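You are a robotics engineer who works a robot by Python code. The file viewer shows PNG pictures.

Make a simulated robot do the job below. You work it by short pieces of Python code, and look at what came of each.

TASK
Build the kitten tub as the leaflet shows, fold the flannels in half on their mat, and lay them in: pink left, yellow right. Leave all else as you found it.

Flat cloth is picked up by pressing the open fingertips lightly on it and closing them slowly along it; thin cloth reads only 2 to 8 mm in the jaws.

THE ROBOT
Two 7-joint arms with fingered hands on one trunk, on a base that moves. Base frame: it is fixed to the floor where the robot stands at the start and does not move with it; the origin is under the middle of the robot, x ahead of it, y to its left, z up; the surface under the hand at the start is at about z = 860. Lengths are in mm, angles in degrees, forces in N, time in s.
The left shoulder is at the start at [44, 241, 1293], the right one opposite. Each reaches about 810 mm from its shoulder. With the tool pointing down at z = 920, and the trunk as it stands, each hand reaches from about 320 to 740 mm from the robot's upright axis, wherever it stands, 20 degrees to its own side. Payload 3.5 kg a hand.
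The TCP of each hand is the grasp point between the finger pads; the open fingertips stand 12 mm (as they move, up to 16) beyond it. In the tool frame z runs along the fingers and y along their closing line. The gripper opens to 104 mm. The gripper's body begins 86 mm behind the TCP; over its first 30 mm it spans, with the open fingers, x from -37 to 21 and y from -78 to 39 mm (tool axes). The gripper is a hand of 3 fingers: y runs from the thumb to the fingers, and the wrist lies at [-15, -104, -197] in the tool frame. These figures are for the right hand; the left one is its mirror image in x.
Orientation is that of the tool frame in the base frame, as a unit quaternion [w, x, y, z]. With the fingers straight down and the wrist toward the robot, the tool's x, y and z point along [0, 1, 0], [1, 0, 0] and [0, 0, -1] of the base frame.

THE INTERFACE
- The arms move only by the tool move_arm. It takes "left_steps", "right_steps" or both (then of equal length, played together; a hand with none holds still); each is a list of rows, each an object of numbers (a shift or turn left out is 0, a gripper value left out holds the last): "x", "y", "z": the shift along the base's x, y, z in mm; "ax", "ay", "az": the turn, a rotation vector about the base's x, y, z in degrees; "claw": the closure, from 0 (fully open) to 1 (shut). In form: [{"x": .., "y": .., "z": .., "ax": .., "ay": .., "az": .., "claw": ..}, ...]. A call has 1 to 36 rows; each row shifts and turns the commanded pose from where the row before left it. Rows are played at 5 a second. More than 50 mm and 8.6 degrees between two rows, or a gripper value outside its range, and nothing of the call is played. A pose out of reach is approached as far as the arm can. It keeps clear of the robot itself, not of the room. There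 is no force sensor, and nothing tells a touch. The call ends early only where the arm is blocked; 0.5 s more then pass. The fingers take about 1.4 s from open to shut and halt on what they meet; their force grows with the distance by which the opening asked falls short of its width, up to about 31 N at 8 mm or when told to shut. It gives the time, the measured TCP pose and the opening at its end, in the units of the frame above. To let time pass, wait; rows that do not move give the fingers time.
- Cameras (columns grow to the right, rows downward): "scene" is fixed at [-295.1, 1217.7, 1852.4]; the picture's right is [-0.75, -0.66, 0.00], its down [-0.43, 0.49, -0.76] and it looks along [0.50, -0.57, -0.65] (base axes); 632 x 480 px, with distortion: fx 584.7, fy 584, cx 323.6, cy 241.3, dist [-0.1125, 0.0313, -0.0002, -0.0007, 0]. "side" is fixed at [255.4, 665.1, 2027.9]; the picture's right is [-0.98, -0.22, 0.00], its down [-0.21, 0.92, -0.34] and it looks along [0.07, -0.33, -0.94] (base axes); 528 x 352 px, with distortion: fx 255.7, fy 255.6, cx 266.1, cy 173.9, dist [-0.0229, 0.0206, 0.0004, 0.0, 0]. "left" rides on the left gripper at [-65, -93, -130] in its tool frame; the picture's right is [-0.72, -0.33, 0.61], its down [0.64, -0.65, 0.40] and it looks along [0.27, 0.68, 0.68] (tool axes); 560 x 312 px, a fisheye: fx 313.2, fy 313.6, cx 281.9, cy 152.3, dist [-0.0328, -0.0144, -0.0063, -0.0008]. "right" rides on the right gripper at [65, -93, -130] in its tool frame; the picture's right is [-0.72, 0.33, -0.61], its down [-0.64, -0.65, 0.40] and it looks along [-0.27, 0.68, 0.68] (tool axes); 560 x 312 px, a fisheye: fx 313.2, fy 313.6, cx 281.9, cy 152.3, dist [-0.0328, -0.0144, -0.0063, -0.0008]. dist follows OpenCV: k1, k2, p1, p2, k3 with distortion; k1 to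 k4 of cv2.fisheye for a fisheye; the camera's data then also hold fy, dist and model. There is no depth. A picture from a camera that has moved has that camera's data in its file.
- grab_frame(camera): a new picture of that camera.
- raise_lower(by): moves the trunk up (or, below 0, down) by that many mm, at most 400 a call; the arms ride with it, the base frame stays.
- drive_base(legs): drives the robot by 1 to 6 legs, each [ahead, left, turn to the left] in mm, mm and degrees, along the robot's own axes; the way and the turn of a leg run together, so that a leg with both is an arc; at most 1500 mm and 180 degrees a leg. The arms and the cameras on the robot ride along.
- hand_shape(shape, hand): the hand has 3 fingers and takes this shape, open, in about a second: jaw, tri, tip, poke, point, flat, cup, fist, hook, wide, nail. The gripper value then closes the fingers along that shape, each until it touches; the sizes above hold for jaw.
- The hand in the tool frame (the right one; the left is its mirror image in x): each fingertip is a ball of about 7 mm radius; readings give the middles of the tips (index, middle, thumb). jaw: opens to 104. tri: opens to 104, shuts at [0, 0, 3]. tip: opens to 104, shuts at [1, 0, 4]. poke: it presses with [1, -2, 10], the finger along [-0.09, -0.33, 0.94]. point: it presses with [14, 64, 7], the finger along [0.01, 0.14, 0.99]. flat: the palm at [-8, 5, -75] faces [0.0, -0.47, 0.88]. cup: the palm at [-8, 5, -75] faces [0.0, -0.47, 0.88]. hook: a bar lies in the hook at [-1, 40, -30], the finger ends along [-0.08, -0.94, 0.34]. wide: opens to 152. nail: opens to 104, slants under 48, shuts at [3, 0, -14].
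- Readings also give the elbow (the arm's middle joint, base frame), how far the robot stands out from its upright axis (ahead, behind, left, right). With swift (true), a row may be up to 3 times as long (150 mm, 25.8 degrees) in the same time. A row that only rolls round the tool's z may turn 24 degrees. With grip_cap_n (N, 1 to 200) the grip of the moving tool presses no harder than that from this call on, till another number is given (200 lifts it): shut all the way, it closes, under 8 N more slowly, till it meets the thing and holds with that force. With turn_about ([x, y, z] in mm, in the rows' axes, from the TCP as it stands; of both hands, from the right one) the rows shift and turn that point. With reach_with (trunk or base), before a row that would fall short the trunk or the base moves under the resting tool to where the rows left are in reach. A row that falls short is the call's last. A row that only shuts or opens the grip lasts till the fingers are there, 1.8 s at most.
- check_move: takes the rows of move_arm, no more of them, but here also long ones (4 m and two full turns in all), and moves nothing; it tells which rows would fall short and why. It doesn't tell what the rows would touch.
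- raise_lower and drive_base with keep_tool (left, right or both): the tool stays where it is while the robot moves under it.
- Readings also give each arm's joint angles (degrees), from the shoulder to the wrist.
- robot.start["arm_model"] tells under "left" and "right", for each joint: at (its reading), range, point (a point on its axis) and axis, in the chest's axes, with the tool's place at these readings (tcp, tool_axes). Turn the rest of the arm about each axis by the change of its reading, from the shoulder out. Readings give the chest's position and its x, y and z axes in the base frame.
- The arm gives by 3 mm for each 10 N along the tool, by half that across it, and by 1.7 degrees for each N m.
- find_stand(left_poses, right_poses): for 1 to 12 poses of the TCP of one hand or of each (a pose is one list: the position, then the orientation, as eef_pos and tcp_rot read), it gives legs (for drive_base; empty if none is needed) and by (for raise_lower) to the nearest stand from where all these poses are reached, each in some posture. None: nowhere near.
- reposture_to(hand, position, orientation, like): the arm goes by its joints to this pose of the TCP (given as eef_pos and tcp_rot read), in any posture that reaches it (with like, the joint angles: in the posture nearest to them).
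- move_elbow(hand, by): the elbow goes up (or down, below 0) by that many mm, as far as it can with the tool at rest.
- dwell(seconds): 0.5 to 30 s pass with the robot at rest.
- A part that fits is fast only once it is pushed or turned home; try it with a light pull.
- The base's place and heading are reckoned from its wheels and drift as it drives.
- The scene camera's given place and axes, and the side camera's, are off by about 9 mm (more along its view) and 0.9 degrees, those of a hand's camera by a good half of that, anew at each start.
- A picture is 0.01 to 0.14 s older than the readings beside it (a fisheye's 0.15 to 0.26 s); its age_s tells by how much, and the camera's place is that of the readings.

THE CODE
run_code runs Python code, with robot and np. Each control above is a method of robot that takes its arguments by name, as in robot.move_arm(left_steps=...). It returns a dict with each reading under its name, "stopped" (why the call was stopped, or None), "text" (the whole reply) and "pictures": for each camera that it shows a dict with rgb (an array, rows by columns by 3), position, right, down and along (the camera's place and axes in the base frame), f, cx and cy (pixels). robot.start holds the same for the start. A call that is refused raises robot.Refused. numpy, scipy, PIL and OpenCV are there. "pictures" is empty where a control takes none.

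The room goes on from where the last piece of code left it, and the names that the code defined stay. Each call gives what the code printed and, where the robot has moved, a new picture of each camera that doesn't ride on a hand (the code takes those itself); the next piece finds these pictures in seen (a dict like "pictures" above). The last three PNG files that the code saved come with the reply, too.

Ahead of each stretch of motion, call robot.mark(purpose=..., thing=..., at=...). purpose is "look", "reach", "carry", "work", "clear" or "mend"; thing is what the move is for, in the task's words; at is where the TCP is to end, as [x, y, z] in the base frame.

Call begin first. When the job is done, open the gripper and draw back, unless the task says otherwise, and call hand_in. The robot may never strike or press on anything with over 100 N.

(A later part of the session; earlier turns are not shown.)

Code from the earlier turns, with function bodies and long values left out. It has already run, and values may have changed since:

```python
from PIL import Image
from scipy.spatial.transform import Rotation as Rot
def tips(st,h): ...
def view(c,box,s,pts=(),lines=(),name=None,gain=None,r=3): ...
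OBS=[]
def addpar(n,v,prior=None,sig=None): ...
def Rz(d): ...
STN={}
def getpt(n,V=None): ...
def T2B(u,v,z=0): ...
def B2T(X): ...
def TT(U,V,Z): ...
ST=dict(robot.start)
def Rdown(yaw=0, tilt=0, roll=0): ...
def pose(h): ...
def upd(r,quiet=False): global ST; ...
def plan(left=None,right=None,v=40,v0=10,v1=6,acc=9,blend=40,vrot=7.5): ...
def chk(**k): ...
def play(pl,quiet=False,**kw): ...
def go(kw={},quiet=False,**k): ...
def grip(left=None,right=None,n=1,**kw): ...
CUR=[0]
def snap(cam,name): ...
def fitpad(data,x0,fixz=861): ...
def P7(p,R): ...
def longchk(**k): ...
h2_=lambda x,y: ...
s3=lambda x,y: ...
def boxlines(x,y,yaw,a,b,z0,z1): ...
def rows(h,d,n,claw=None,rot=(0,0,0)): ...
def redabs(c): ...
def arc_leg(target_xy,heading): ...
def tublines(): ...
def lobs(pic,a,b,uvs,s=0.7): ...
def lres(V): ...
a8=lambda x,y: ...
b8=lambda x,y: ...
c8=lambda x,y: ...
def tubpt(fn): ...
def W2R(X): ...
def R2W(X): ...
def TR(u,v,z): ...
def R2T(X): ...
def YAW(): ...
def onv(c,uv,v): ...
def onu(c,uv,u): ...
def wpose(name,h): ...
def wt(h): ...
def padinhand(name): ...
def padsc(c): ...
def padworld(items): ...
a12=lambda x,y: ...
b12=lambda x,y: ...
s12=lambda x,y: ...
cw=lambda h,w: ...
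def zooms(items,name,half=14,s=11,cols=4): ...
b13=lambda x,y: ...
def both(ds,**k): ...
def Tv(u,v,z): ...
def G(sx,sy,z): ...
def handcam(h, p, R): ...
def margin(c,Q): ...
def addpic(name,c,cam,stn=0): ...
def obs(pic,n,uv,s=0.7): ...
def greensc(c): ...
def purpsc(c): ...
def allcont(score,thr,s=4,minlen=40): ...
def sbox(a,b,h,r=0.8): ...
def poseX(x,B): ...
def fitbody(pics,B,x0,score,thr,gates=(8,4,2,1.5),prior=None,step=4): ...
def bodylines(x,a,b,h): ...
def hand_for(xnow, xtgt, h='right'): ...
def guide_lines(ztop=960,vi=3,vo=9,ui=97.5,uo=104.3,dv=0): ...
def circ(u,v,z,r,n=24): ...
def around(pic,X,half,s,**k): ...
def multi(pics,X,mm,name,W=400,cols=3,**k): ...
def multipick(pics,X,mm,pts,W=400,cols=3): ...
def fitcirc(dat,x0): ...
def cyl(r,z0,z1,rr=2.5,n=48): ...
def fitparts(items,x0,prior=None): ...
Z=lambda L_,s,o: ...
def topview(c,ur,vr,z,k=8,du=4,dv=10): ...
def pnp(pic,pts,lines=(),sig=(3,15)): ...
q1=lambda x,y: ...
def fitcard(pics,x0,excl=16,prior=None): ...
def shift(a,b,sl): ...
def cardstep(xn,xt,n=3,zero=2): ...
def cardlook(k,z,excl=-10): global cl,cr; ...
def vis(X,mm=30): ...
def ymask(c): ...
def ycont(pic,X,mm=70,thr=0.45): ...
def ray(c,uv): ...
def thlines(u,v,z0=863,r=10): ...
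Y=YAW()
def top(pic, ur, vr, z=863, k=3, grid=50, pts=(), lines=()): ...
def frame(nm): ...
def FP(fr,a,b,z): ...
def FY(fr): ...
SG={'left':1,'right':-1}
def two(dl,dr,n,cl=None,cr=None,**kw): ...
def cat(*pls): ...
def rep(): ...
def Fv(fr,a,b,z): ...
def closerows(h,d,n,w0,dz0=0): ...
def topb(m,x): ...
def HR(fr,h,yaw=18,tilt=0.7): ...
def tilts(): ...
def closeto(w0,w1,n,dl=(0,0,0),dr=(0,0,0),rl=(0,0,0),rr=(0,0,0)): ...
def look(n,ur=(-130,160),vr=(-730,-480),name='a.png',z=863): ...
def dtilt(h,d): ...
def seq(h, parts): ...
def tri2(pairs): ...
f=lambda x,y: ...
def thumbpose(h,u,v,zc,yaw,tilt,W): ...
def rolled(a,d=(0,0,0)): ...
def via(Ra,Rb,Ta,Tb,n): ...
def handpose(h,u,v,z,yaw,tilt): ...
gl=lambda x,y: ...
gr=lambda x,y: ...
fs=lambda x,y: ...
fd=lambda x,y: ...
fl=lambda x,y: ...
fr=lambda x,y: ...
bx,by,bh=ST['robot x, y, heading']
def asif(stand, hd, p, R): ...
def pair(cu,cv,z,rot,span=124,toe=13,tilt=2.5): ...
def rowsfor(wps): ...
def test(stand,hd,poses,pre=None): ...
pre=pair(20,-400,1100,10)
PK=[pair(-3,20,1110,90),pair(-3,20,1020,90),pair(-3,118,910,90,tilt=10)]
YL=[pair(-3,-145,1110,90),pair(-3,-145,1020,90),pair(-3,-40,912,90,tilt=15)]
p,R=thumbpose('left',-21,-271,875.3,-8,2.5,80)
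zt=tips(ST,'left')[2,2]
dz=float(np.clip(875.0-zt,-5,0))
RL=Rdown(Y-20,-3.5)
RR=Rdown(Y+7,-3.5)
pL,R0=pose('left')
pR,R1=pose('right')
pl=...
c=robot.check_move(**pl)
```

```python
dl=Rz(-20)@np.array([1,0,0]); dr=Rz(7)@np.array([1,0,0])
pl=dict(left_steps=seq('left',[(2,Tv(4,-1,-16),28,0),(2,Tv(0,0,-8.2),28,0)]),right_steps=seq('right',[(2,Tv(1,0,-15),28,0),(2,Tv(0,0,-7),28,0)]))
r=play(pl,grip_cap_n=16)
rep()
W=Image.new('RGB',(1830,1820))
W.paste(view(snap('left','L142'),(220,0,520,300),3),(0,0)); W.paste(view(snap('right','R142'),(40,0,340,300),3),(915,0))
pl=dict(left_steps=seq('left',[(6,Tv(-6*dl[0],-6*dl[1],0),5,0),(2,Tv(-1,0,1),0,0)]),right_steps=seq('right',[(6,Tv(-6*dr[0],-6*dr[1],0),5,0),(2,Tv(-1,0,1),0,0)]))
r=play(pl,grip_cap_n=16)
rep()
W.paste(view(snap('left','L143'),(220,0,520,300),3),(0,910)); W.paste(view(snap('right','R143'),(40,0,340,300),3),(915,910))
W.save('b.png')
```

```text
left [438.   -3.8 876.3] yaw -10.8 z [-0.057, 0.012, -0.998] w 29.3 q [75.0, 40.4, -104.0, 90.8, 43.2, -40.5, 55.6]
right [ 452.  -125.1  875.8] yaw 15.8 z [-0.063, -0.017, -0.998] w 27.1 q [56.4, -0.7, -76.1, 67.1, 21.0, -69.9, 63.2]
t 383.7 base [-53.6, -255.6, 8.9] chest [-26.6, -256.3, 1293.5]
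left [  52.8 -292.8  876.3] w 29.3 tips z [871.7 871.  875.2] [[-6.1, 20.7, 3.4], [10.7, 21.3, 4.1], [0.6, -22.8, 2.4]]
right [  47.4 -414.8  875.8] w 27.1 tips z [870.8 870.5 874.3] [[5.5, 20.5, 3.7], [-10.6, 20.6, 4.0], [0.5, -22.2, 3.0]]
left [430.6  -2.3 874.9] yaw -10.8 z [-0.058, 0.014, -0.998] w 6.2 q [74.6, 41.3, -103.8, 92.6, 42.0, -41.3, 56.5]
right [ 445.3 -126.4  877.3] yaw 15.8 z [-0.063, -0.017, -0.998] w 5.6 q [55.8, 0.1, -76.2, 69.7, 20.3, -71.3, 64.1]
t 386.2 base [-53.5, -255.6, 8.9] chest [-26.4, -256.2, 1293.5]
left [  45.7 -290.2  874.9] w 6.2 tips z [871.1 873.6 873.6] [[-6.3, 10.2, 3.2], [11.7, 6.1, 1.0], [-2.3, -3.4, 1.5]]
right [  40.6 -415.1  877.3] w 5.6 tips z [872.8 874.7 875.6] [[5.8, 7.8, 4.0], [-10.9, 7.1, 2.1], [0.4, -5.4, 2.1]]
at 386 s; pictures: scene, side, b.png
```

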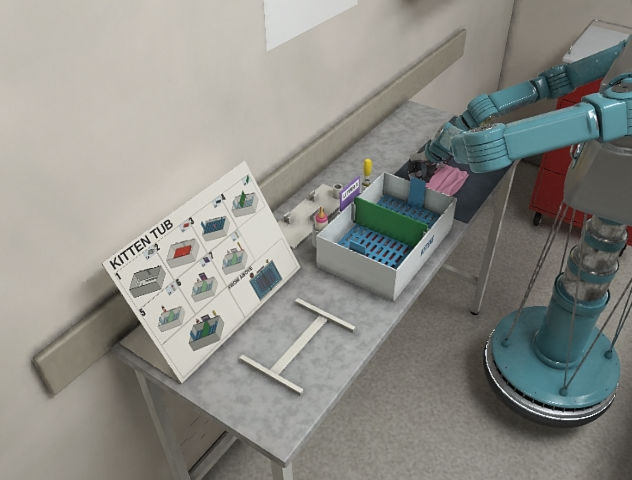

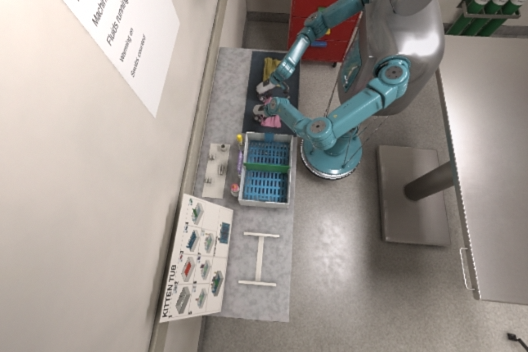

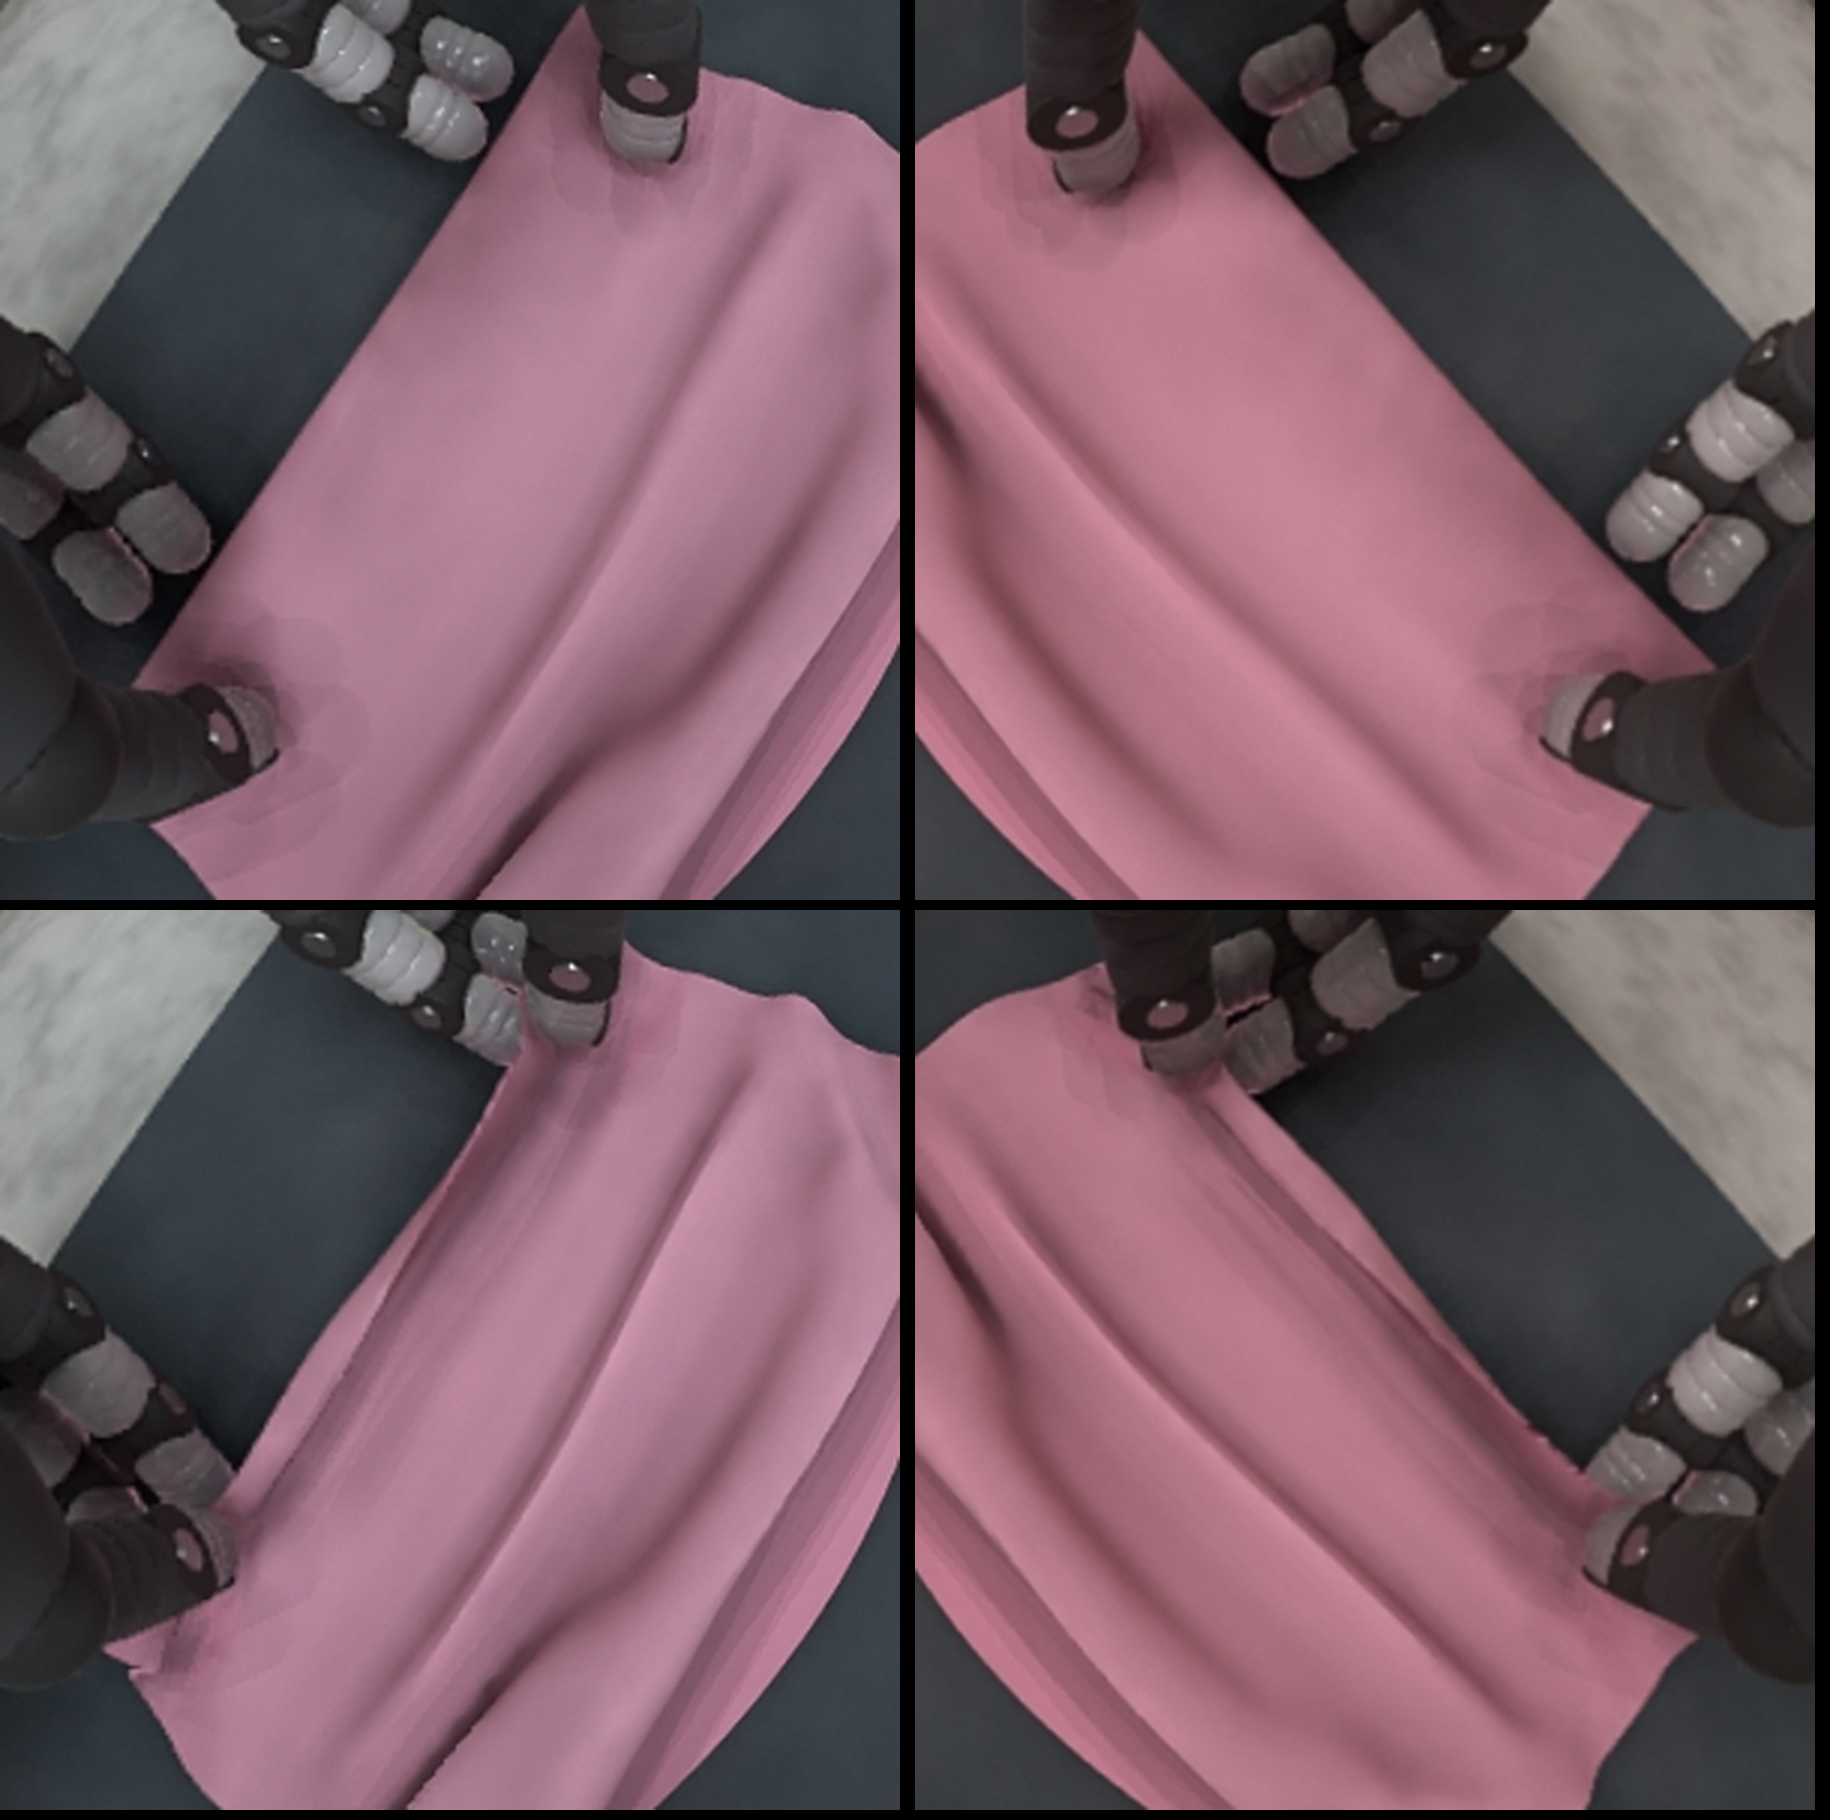

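```python
robot.mark(purpose='carry',thing='pink flannel',at=[float(x) for x in TR(35,-290,920)])
pl=cat(two(Tv(0,0,8),Tv(0,0,6),2,1,1),two(Tv(-10,0,37),Tv(-6,0,37),3,1,1))
r=play(pl)
rep()
look(144,ur=(-130,160),vr=(-470,-220))
```

```text
left [419.2  -4.6 920.1] yaw -10.8 z [-0.058, 0.014, -0.998] w 5.4 q [78.6, 45.5, -102.2, 101.0, 44.9, -46.8, 55.9]
right [ 436.8 -126.   919.7] yaw 15.8 z [-0.063, -0.017, -0.998] w 3.7 q [58.7, 1.7, -75.4, 76.9, 23.0, -78.0, 64.9]
t 387.9 base [-53.6, -255.6, 8.9] chest [-26.0, -255.6, 1295.2]
left [  34.1 -290.7  920.1] w 5.4 tips z [915.7 919.  918.8] [[-7.8, 9.6, 3.8], [11.2, 5.3, 0.8], [-2.3, -3.4, 1.5]]
right [  32.3 -413.3  919.7] w 3.7 tips z [915.3 917.4 919.1] [[7.8, 6.9, 4.0], [-10.1, 6.8, 1.9], [0.8, -4.3, 0.9]]
at 388 s; pictures: scene, side, a.png
```

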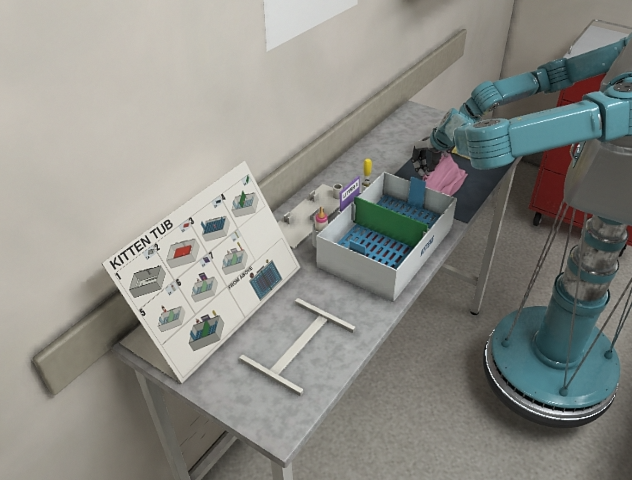

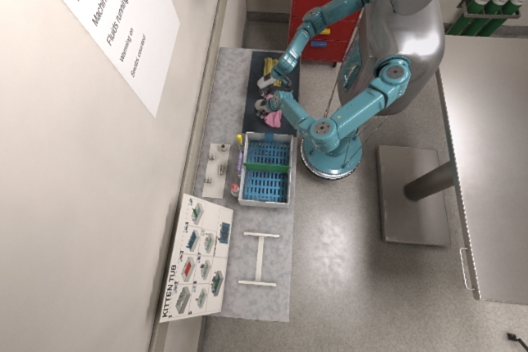

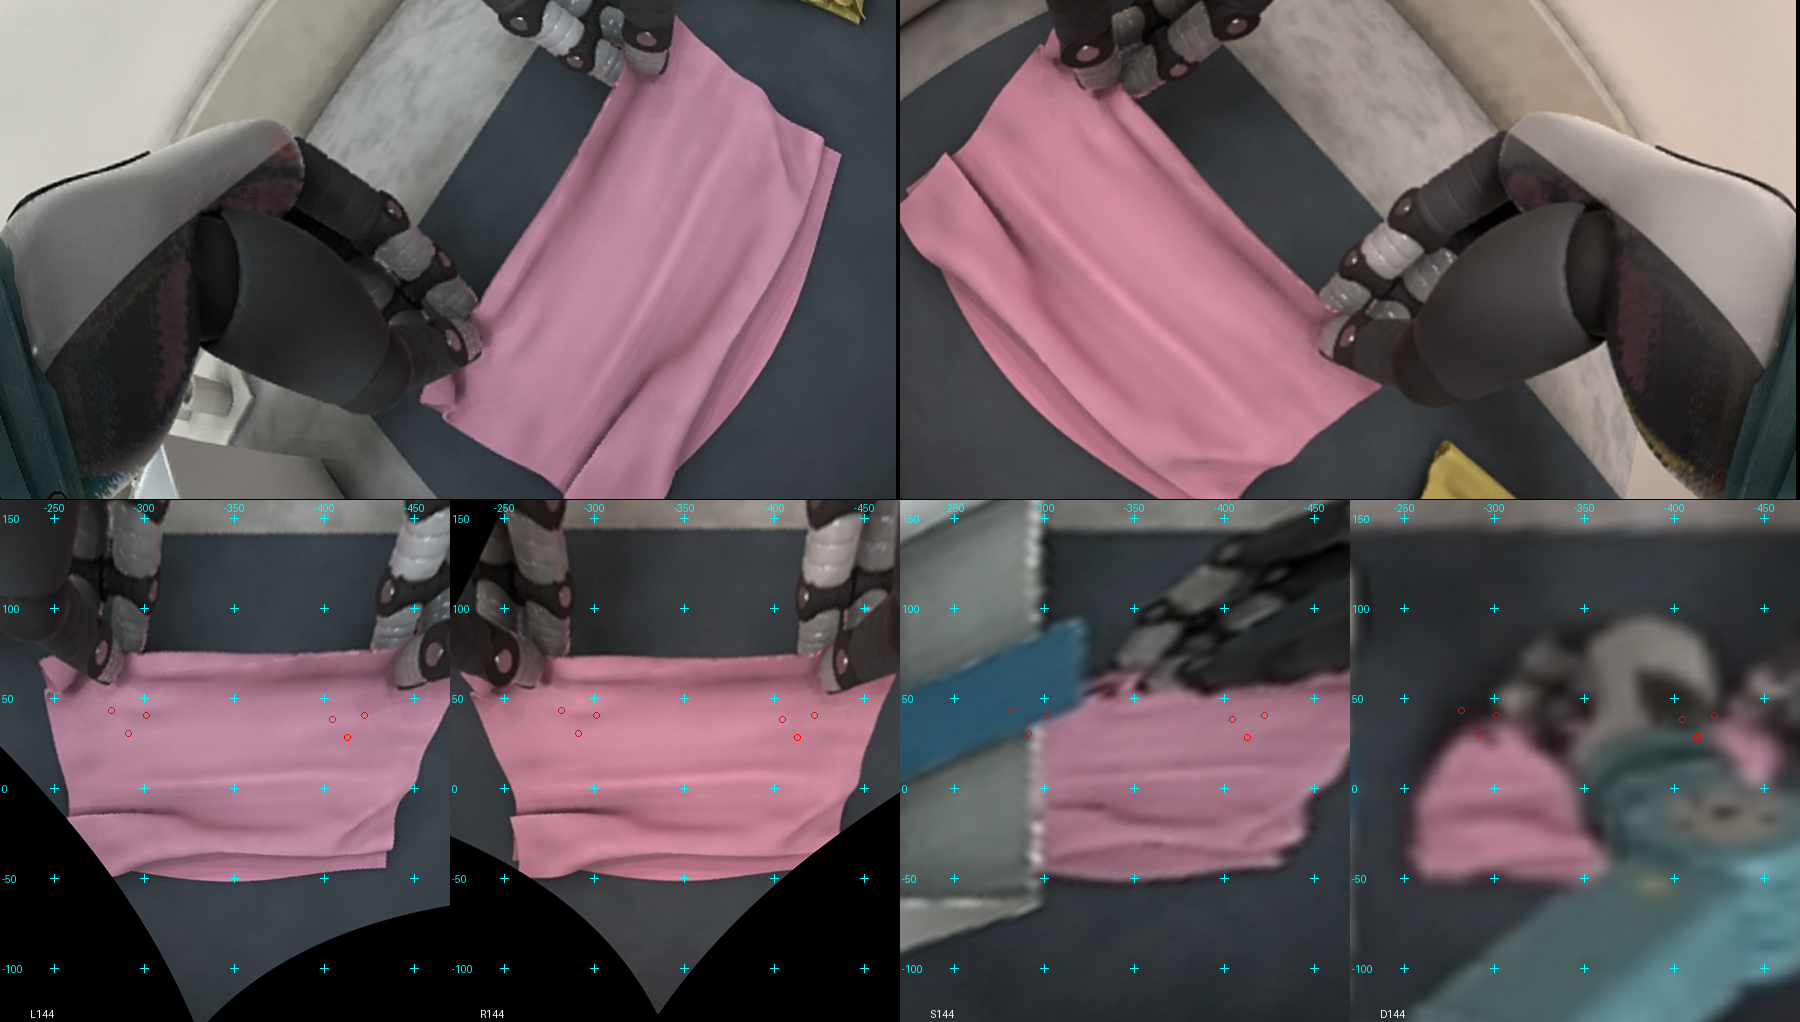

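```python
def pair(cu,cv,z,rot,span=122,toe=(19,8),tilt=2.5,dz=0,dv=0):
    out={}
    for h,t in zip(('left','right'),toe):
        d=Rz(rot)@np.array([SG[h]*dv/2,SG[h]*span/2,0])
        out[h]=(TR(cu+d[0],cv+d[1],z+SG[h]*dz/2),Rdown(Y+rot-SG[h]*t,tilt))
    return out
STB=(-400,-300); HDB=52
base_T=R2T(np.array([bx,by,0]))[:2]; hd0=bh-Y
cc=base_T+(Rz(hd0)@np.array([470,-70,0]))[:2]
carry=pair(cc[0],cc[1],1125,90-HDB+hd0,tilt=0)
mid=pair(15,-375,1010,8,tilt=-2)
PK=[pair(-8,35,1100,90,tilt=2),pair(-8,25,1015,90,tilt=2),pair(-8,112,908,90,tilt=5),pair(-8,100,1060,90,tilt=5)]
w=[mid,carry]+[{h:asif(STB,HDB,*P[h]) for h in SG} for P in PK]
print(cc); print(robot.check_move(**rowsfor(w))['text'][:600])
w=[mid,carry]+[{h:asif((STB[0]-12,STB[1]-15),HDB-2,*P[h]) for h in SG} for P in PK]
print(robot.check_move(**rowsfor(w))['text'][:600])
```

```text
[  -2.7 -535.2]
every row is in reach
left fingertips at the last pose, as now bent (base frame): [[475.0, -191.0, 1057.0], [462.0, -178.0, 1060.0], [460.0, -193.0, 1059.0]]
right fingertips at the last pose, as now bent (base frame): [[550.0, -263.0, 1057.0], [565.0, -273.0, 1059.0], [549.0, -276.0, 1059.0]]
every row is in reach
left fingertips at the last pose, as now bent (base frame): [[491.0, -169.0, 1057.0], [478.0, -156.0, 1060.0], [476.0, -172.0, 1059.0]]
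right fingertips at the last pose, as now bent (base frame): [[569.0, -238.0, 1057.0], [584.0, -248.0, 1059.0], [569.0, -251.0, 1059.0]]
at 388 s; pictures: scene, side
```

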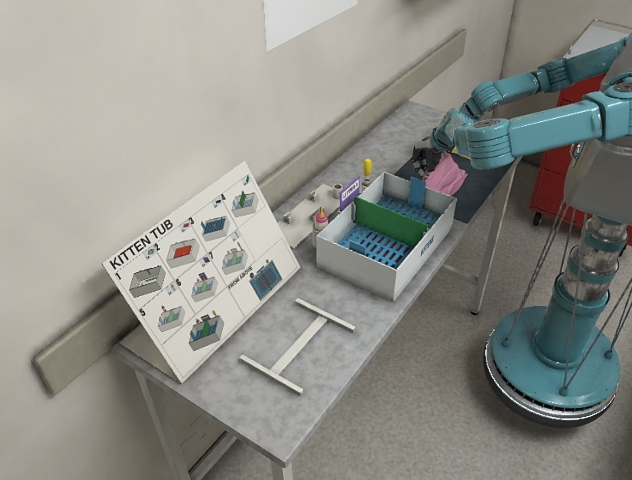

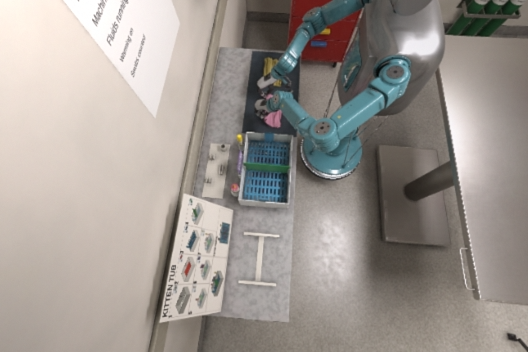

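```python
robot.mark(purpose='carry',thing='pink flannel',at=[float(x) for x in carry['left'][0]])
def gopair(ws,claw=1,**k):
    return plan(left=[(w['left'][0],w['left'][1],claw) for w in ws],right=[(w['right'][0],w['right'][1],claw) for w in ws],**k)
ws=[pair(12,-362,1000,2,tilt=-2.5),pair(4,-440,1085,20,tilt=-1),carry]
pl=gopair(ws,v=24,v0=8,v1=6,acc=4,blend=60)
print(len(pl['left_steps']))
c=robot.check_move(**pl); print(c['text'][:100])
if c['text'].startswith('every row'):
    r=play(pl); rep()
    cL=snap('left','L145'); cR=snap('right','R145'); cS=snap('scene','S145'); cD=snap('side','D145')
    W=Image.new('RGB',(1800,1300))
    W.paste(view(cL,(0,0,560,312),1.6),(0,0)); W.paste(view(cR,(0,0,560,312),1.6),(900,0))
    W.paste(view(cS,(420,60,540,160),7),(0,510)); W.paste(view(cD,(230,10,350,110),7),(900,510))
    W.save('a.png')
```

```text
17
every row is in reach
left fingertips at the last pose, as now bent (base frame): [[390.0, -212.0, 1
left [ 379.4 -210.6 1125.9] yaw 27.7 z [-0.003, -0.001, -1.0] w 5.1 q [103.5, 5.8, -93.2, 105.4, 65.8, -102.4, 115.7]
right [ 468.4 -293.2 1125.2] yaw 55.1 z [0.004, 0.001, -1.0] w 3.4 q [71.8, 36.6, -54.3, 103.7, 69.0, -78.5, 11.2]
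t 391.9 base [-53.5, -255.6, 8.9] chest [-26.2, -256.9, 1292.8]
left [ -37.8 -487.8 1125.9] w 5.1 tips z [1122.1 1125.1 1125.1] [[-7.8, 9.6, 3.8], [11.2, 5.3, 0.8], [-0.7, -2.9, 0.8]]
right [  37.  -583.4 1125.2] w 3.4 tips z [1121.2 1123.4 1124.3] [[7.8, 6.9, 4.0], [-10.1, 6.8, 1.9], [0.8, -4.3, 0.9]]
at 393 s; pictures: scene, side, a.png
```

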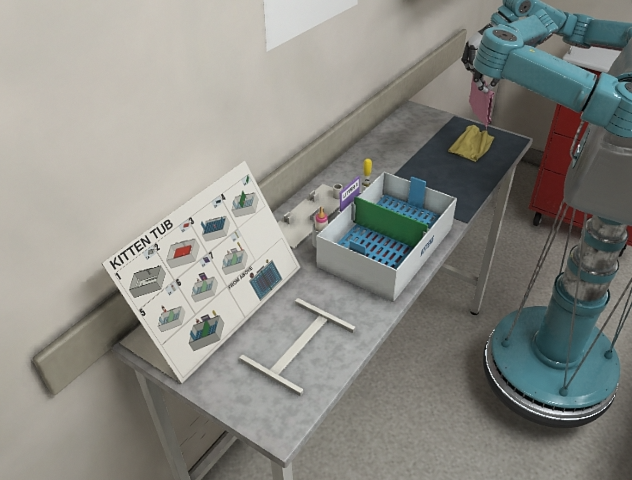

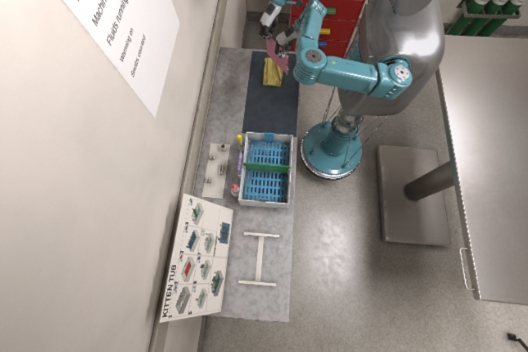

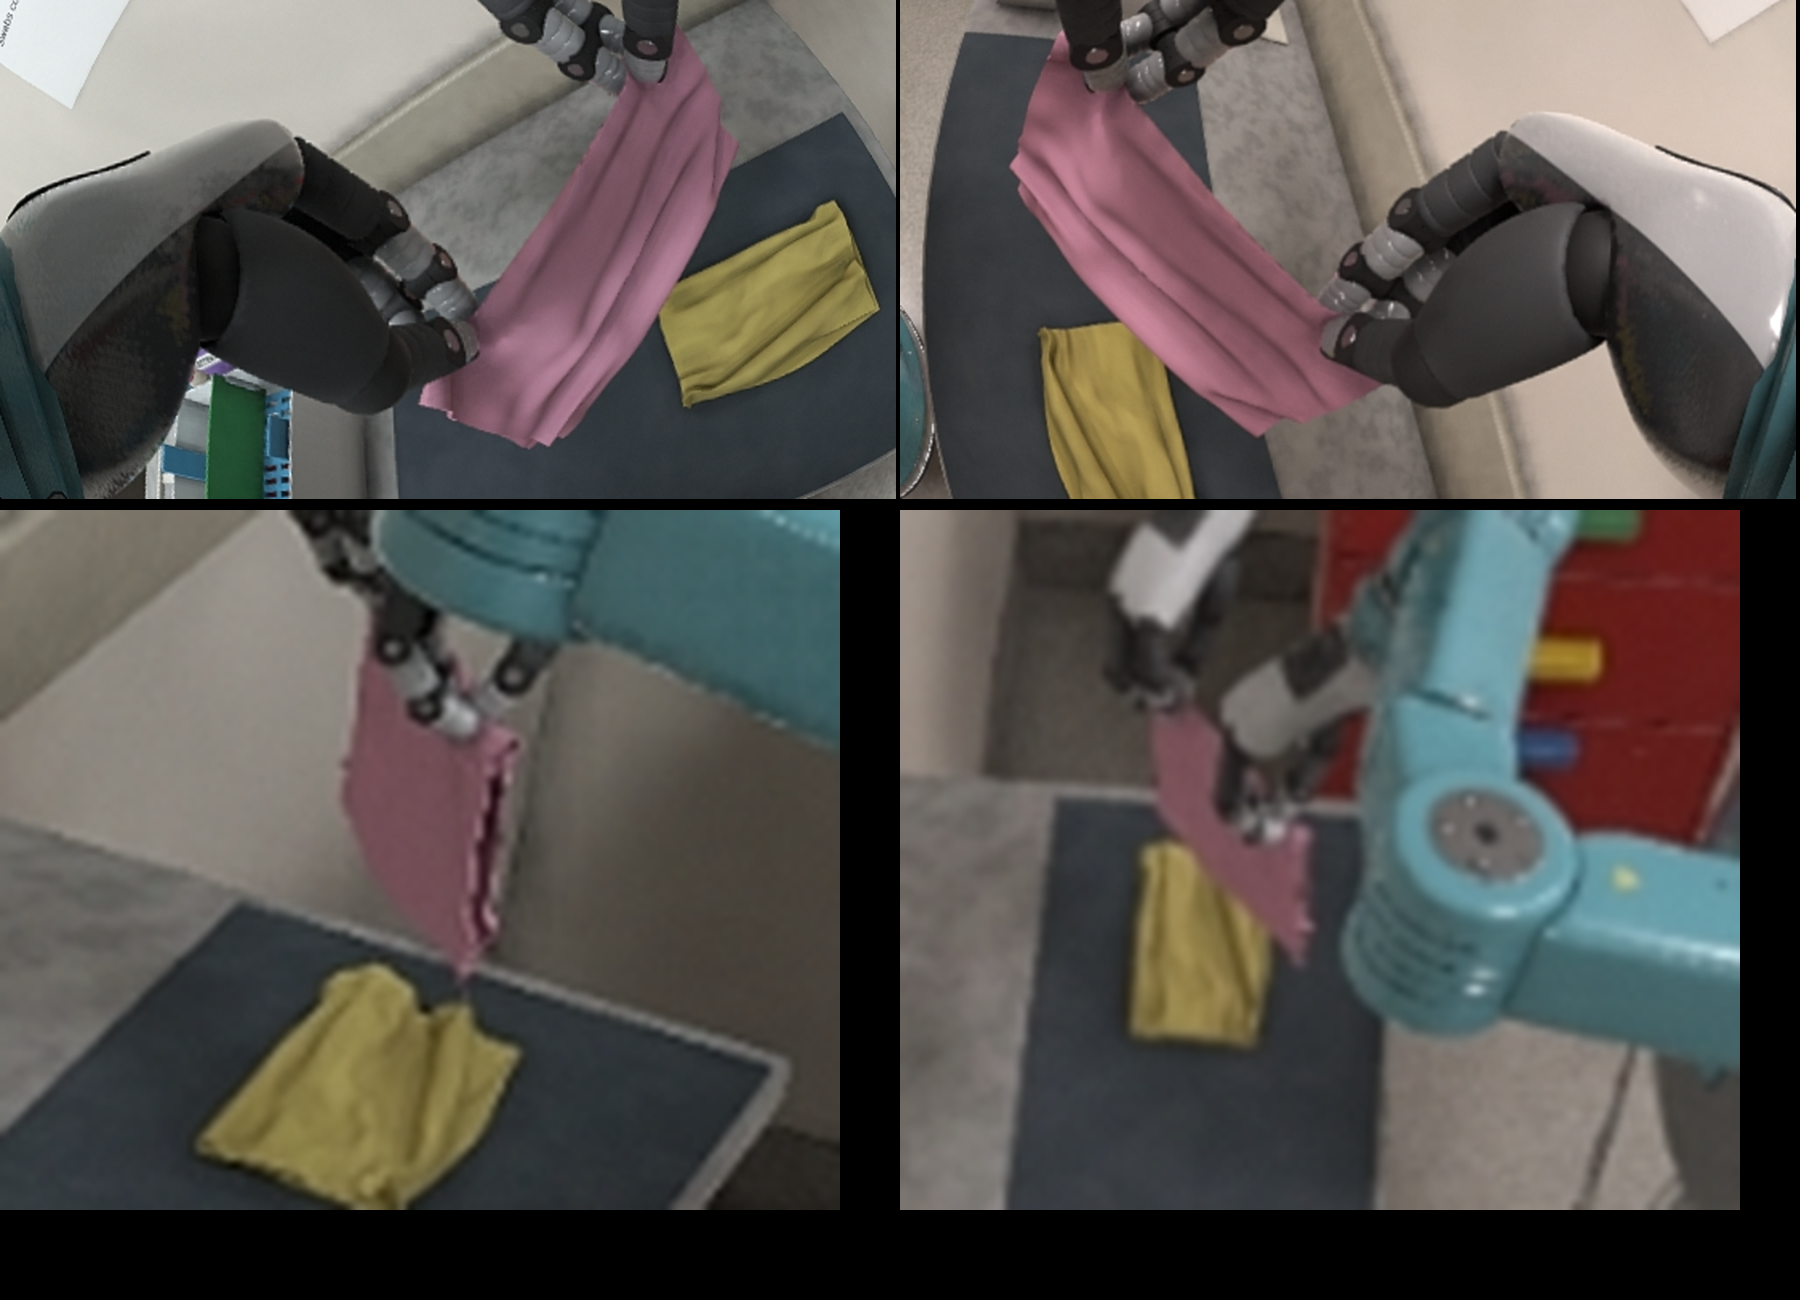

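```python
fs=lambda x,y:(420+x/7-0.5,60+(y-510)/7-0.5); fd=lambda x,y:(230+(x-900)/7-0.5,10+(y-510)/7-0.5)
f16=lambda x,y:(x/1.6-0.5,y/1.6-0.5)
print('BL',tri2([('L145',f16(549,446)),('S145',fs(463,980))]),tri2([('R145',f16(1017-900,180)),('D145',fd(1300,965))]))
print('BR',tri2([('L145',f16(722,185)),('R145',f16(1258-900,436))]))
tgt=TR(STB[0],STB[1],0)[:2]; leg=arc_leg(tgt,Y+HDB); print(leg)
x0,y0,h0=ST['robot x, y, heading']
pts={'L':pose('left')[0],'R':pose('right')[0]}; d=(pts['R']-pts['L']); d/=np.linalg.norm(d); m=(pts['L']+pts['R'])/2
body=[Rz(-h0)@(q-np.array([x0,y0,0])) for q in (m-92*d,m+92*d)]
for s in np.linspace(0,1,9):
    th=np.radians(leg[2]*s)+1e-9; Vm=np.array([[np.sin(th),-(1-np.cos(th))],[1-np.cos(th),np.sin(th)]])/th
    b=np.array([x0,y0])+Rz(h0)[:2,:2]@Vm@(np.array(leg[:2])*s)
    print(round(s,2),R2T(np.r_[b,0])[:2].round(0),[R2T(np.r_[b,0]+Rz(h0+leg[2]*s)@q)[:2].round(0) for q in body])
```

```text
BL (array([ -61.7, -465.9, 1015.5]), 2.0) (array([ -62.2, -468.2, 1008.4]), 1.0)
BR (array([ 237.9, -622.2,  686.7]), 3.9)
[141.41809555061226, 119.76532137448143, 52.18414168679107]
0.0 [-472. -464.] [array([ -57., -463.]), array([  56., -608.])]
0.12 [-456. -448.] [array([ -43., -400.]), array([  86., -531.])]
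0.25 [-441. -430.] [array([ -36., -336.]), array([ 107., -451.])]
0.38 [-428. -411.] [array([ -37., -271.]), array([ 119., -370.])]
0.5 [-417. -390.] [array([ -45., -207.]), array([ 121., -287.])]
0.62 [-409. -369.] [array([ -60., -144.]), array([ 114., -205.])]
0.75 [-403. -346.] [array([-82., -84.]), array([  98., -124.])]
0.88 [-400. -323.] [array([-111.,  -26.]), array([ 72., -46.])]
1.0 [-400. -300.] [array([-146.,   28.]), array([38., 29.])]
at 393 s; pictures: none, as the robot has not moved
```

```python
robot.mark(purpose='carry',thing='pink flannel',at=[float(x) for x in TR(-116,28,1125)])
r=robot.drive_base(legs=[leg]); upd(r,False)
print(r['stopped'])
CUR[0]=3; STN[3]=np.r_[np.array(ST['robot x, y, heading'][:2]),0]; addpar('stn3',[0,0,0],sig=[12,12,1.5])
rep()
cL=snap('left','L146'); cR=snap('right','R146'); cS=snap('scene','S146'); cD=snap('side','D146')
W=Image.new('RGB',(1700,1900))
W.paste(view(cL,(0,0,560,312),3),(0,0)); W.paste(view(cR,(0,0,560,312),3),(0,950))
W.save('a.png')
```

```text
left [ 210.8  288.1 1125.2] yaw 81.4 z [0.002, -0.002, -1.0] w 5.1 q [103.4, 5.9, -93.2, 105.6, 65.7, -102.4, 115.7]
right [ 330.5  310.1 1126.1] yaw 108.8 z [0.002, 0.002, -1.0] w 3.3 q [71.8, 36.6, -54.3, 103.8, 69.0, -78.6, 11.3]
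t 395.8 base [-5.4, -89.1, 62.5] chest [8.3, -64.7, 1292.8]
None
left [-128.9   38.4 1125.2] w 5.1 tips z [1121.4 1124.4 1125.8] [[-7.8, 9.6, 3.8], [11.2, 5.3, 0.8], [-0.9, -2.5, -0.6]]
right [  -7.3   43.1 1126.1] w 3.3 tips z [1122.8 1124.2 1124.8] [[8.0, 5.6, 3.3], [-10.1, 6.8, 1.9], [-0.3, -3.9, 1.3]]
at 397 s; pictures: scene, side, a.png
```

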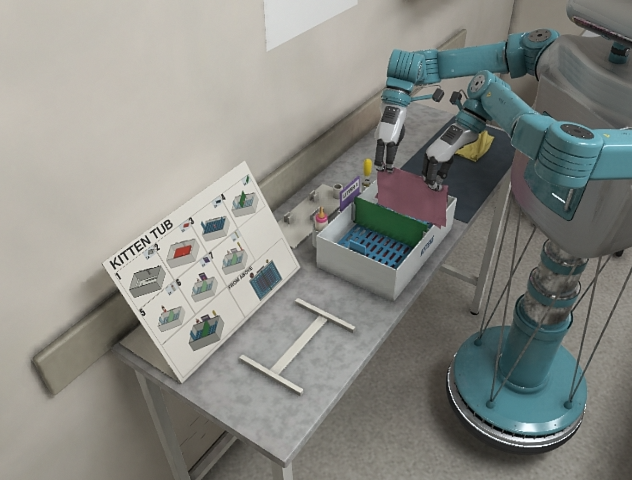

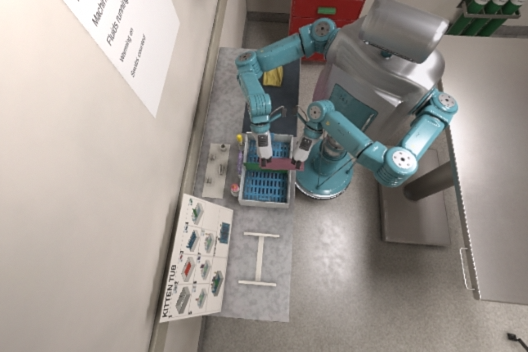

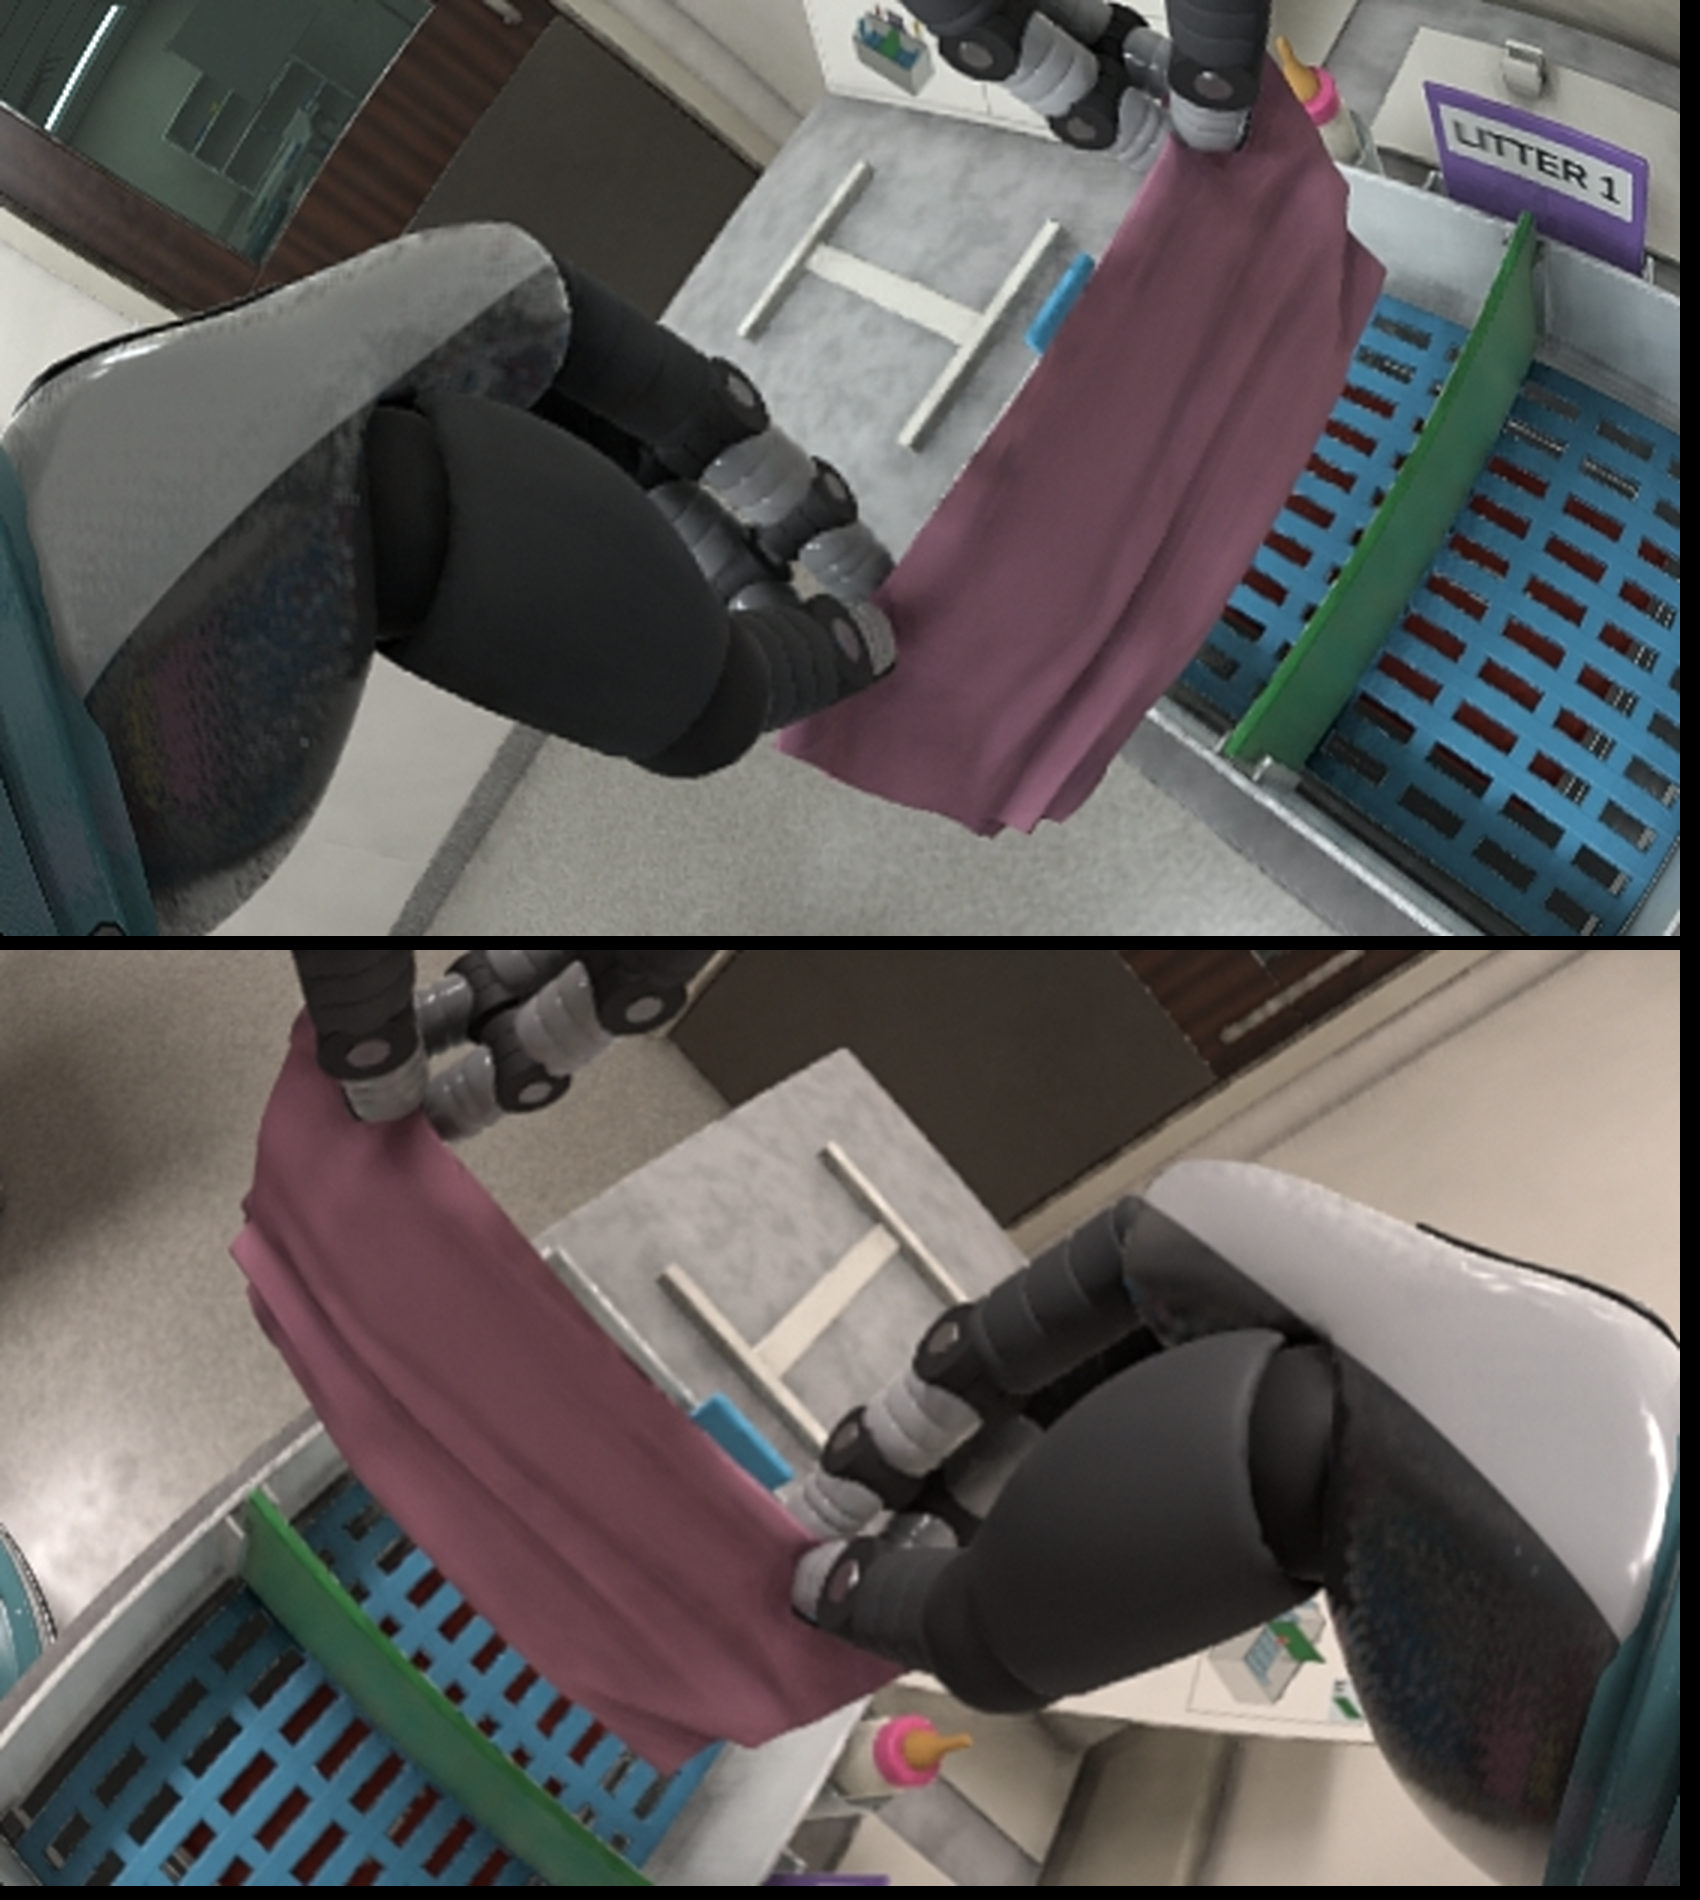

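```python
print(sorted({o[1] for o in OBS}))
for n in sorted({o[1] for o in OBS}):
    try: print(n,B2T(getpt(n)).round(1),end='; ')
    except Exception as e: pass
```

```text
['L13_t0', 'L13_t1', 'L8_t0', 'L8_t1', 'R12_t0', 'R12_t1', 'R13_t0', 'R13_t1', 'R3_t0', 'R3_t1', 'R3_t2', 'R8_t2', 'botTip', 'crdBL', 'crdTL', 'crdTR', 'gridFL', 'gridFR', 'gridNL', 'gridNR', 'grnBL', 'grnBR', 'grnTL', 'grnTR', 'leafBL', 'leafBR', 'leafTL', 'leafTR', 'ledgeFL', 'ledgeNL', 'ledgeNLi', 'matFL', 'matFR', 'matNL', 'pinkFL', 'pinkFR', 'pinkNL', 'pinkNR', 'rF_L', 'rF_R', 'rL_F', 'rL_N', 'rN_L', 'rN_R', 'rR_N', 'tabL_F', 'tabL_N', 'tabR_F', 'tabR_N', 'tableNL', 'thTop', 'tl0_0', 'tl0_1', 'tl0_2', 'tr0_0', 'tr0_1', 'tr0_2', 'trayFL', 'trayFR', 'trayNL', 'trayNR', 'tubBFL', 'tubBNL', 'tubBNR', 'tubTFL', 'tubTFR', 'tubTNL', 'tubTNR', 'yelFL', 'yelFR', 'yelNL', 'yelNR']
L13_t0 [ -5.9 516.2 989.8]; L13_t1 [ 10.1 515.5 991.4]; L8_t0 [ -90.1  725.8 1059.2]; L8_t1 [ -88.8  742.6 1058.1]; R12_t0 [  48.    51.4 1029.4]; R12_t1 [  54.9   34.8 1030.6]; R13_t0 [ -8.7 265.4 988.2]; R13_t1 [  8.5 266.2 987.3]; R3_t0 [  26.7 -463.8 1015.3]; R3_t1 [  24.9 -481.9 1016.5]; R3_t2 [ -78.5 -455.6 1017.3]; R8_t2 [ -68.3   -1.  1010. ]; botTip [217.3  88.4 975.6]; crdBL [221.4  44.9 862.6]; crdTL [220.4  44.2 959.9]; crdTR [219.  -42.6 960.3]; gridFL [ 94.3 548.4 877.1]; gridFR [ 94.  232.3 877.1]; gridNL [-93.5 548.5 877.1]; gridNR [-93.7 232.4 877.1]; grnBL [271.1 102.6 862.9]; grnBR [ 269.1 -102.7  862.6]; grnTL [271.1 102.3 948.9]; grnTR [ 269.1 -101.2  949.3]; leafBL [139.2 611.3 863. ]; leafBR [139.8 189.6 863. ]; leafTL [ 290.5  611.6 1123.4]; leafTR [ 289.4  190.8 1123.4]; ledgeFL [104.1 159.2 890.9]; ledgeNL [-104.1  159.2  890.9]; ledgeNLi [-104.1  146.6  890.9]; matFL [ 145.3 -210.5  860. ]; matFR [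 144.1 -752.   860.5]; matNL [-134.4 -211.   860. ]; pinkFL [ 121.5 -257.4  863.2]; pinkFR [ 116.7 -438.   862.1]; pinkNL [-114.8 -252.3  863. ]; pinkNR [-121.8 -430.8  863.1]; rF_L [ 69.9  68.3 873.2]; rF_R [ 69.9 -68.3 873.2]; rL_F [ 49.5 104.3 873.2]; rL_N [-49.5 104.3 873.2]; rN_L [-69.9  68.3 873.2]; rN_R [-69.9 -68.3 873.2]; rR_N [ -49.5 -104.3  873.2]; tabL_F [ 21.3 546.4 966.8]; tabL_N [-20.6 545.8 967. ]; tabR_F [ 21.  235.6 966.6]; tabR_N [-21.  234.8 966.7]; tableNL [-139.1  628.9  860. ]; thTop [ 223.8 -110.7  991.3]; tl0_0 [  -7.8  266.3 1059.5]; tl0_1 [  -4.2  282.7 1058.4]; tl0_2 [-122.4  288.9 1059.8]; tr0_0 [ 197.6 -401.4 1024.9]; tr0_1 [ 196.  -417.5 1023.6]; tr0_2 [  80.3 -390.8 1026. ]; trayFL [295.8 138.9 862.6]; trayFR [ 295.  -137.9  862.6]; trayNL [197.  138.  862.4]; trayNR [ 196.7 -138.7  862.7]; tubBFL [107.9 163.  860. ]; tubBNL [-107.9  163.   860. ]; tubBNR [-107.9 -163.   860. ]; tubTFL [107.9 163.  963.7]; tubTFR [ 107.9 -163.   963.7]; tubTNL [-107.9  163.   963.7]; tubTNR [-107.9 -163.   963.7]; yelFL [ 122.1 -513.6  862.6]; yelFR [ 116.  -694.3  863.1]; yelNL [-117.4 -506.3  863. ]; yelNR [-122.9 -687.5  863. ];
at 397 s; pictures: none, as the robot has not moved
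```

```python
FT={'divN':(-102,0,981),'divF':(102,0,981),'tabLN':(-21,155.5,984),'tabLF':(21,155.5,984),'cardL':(116,44,1016),'cardR':(116,-44,1016),'tubNL':(-107.9,163,963.7),'bot':(131,110,1005)}
items=[('L146','divN'),('L146','divF'),('L146','tabLN'),('L146','tabLF'),('L146','cardL'),('L146','cardR'),('R146','divN'),('R146','tabLN'),('R146','tubNL'),('R146','bot'),('L146','bot'),('R146','tabLF')]
pick=zooms([(p,T2B(*FT[n])) for p,n in items],'a.png',half=18,s=12,cols=4)
```

```text
at 397 s; pictures: a.png
```

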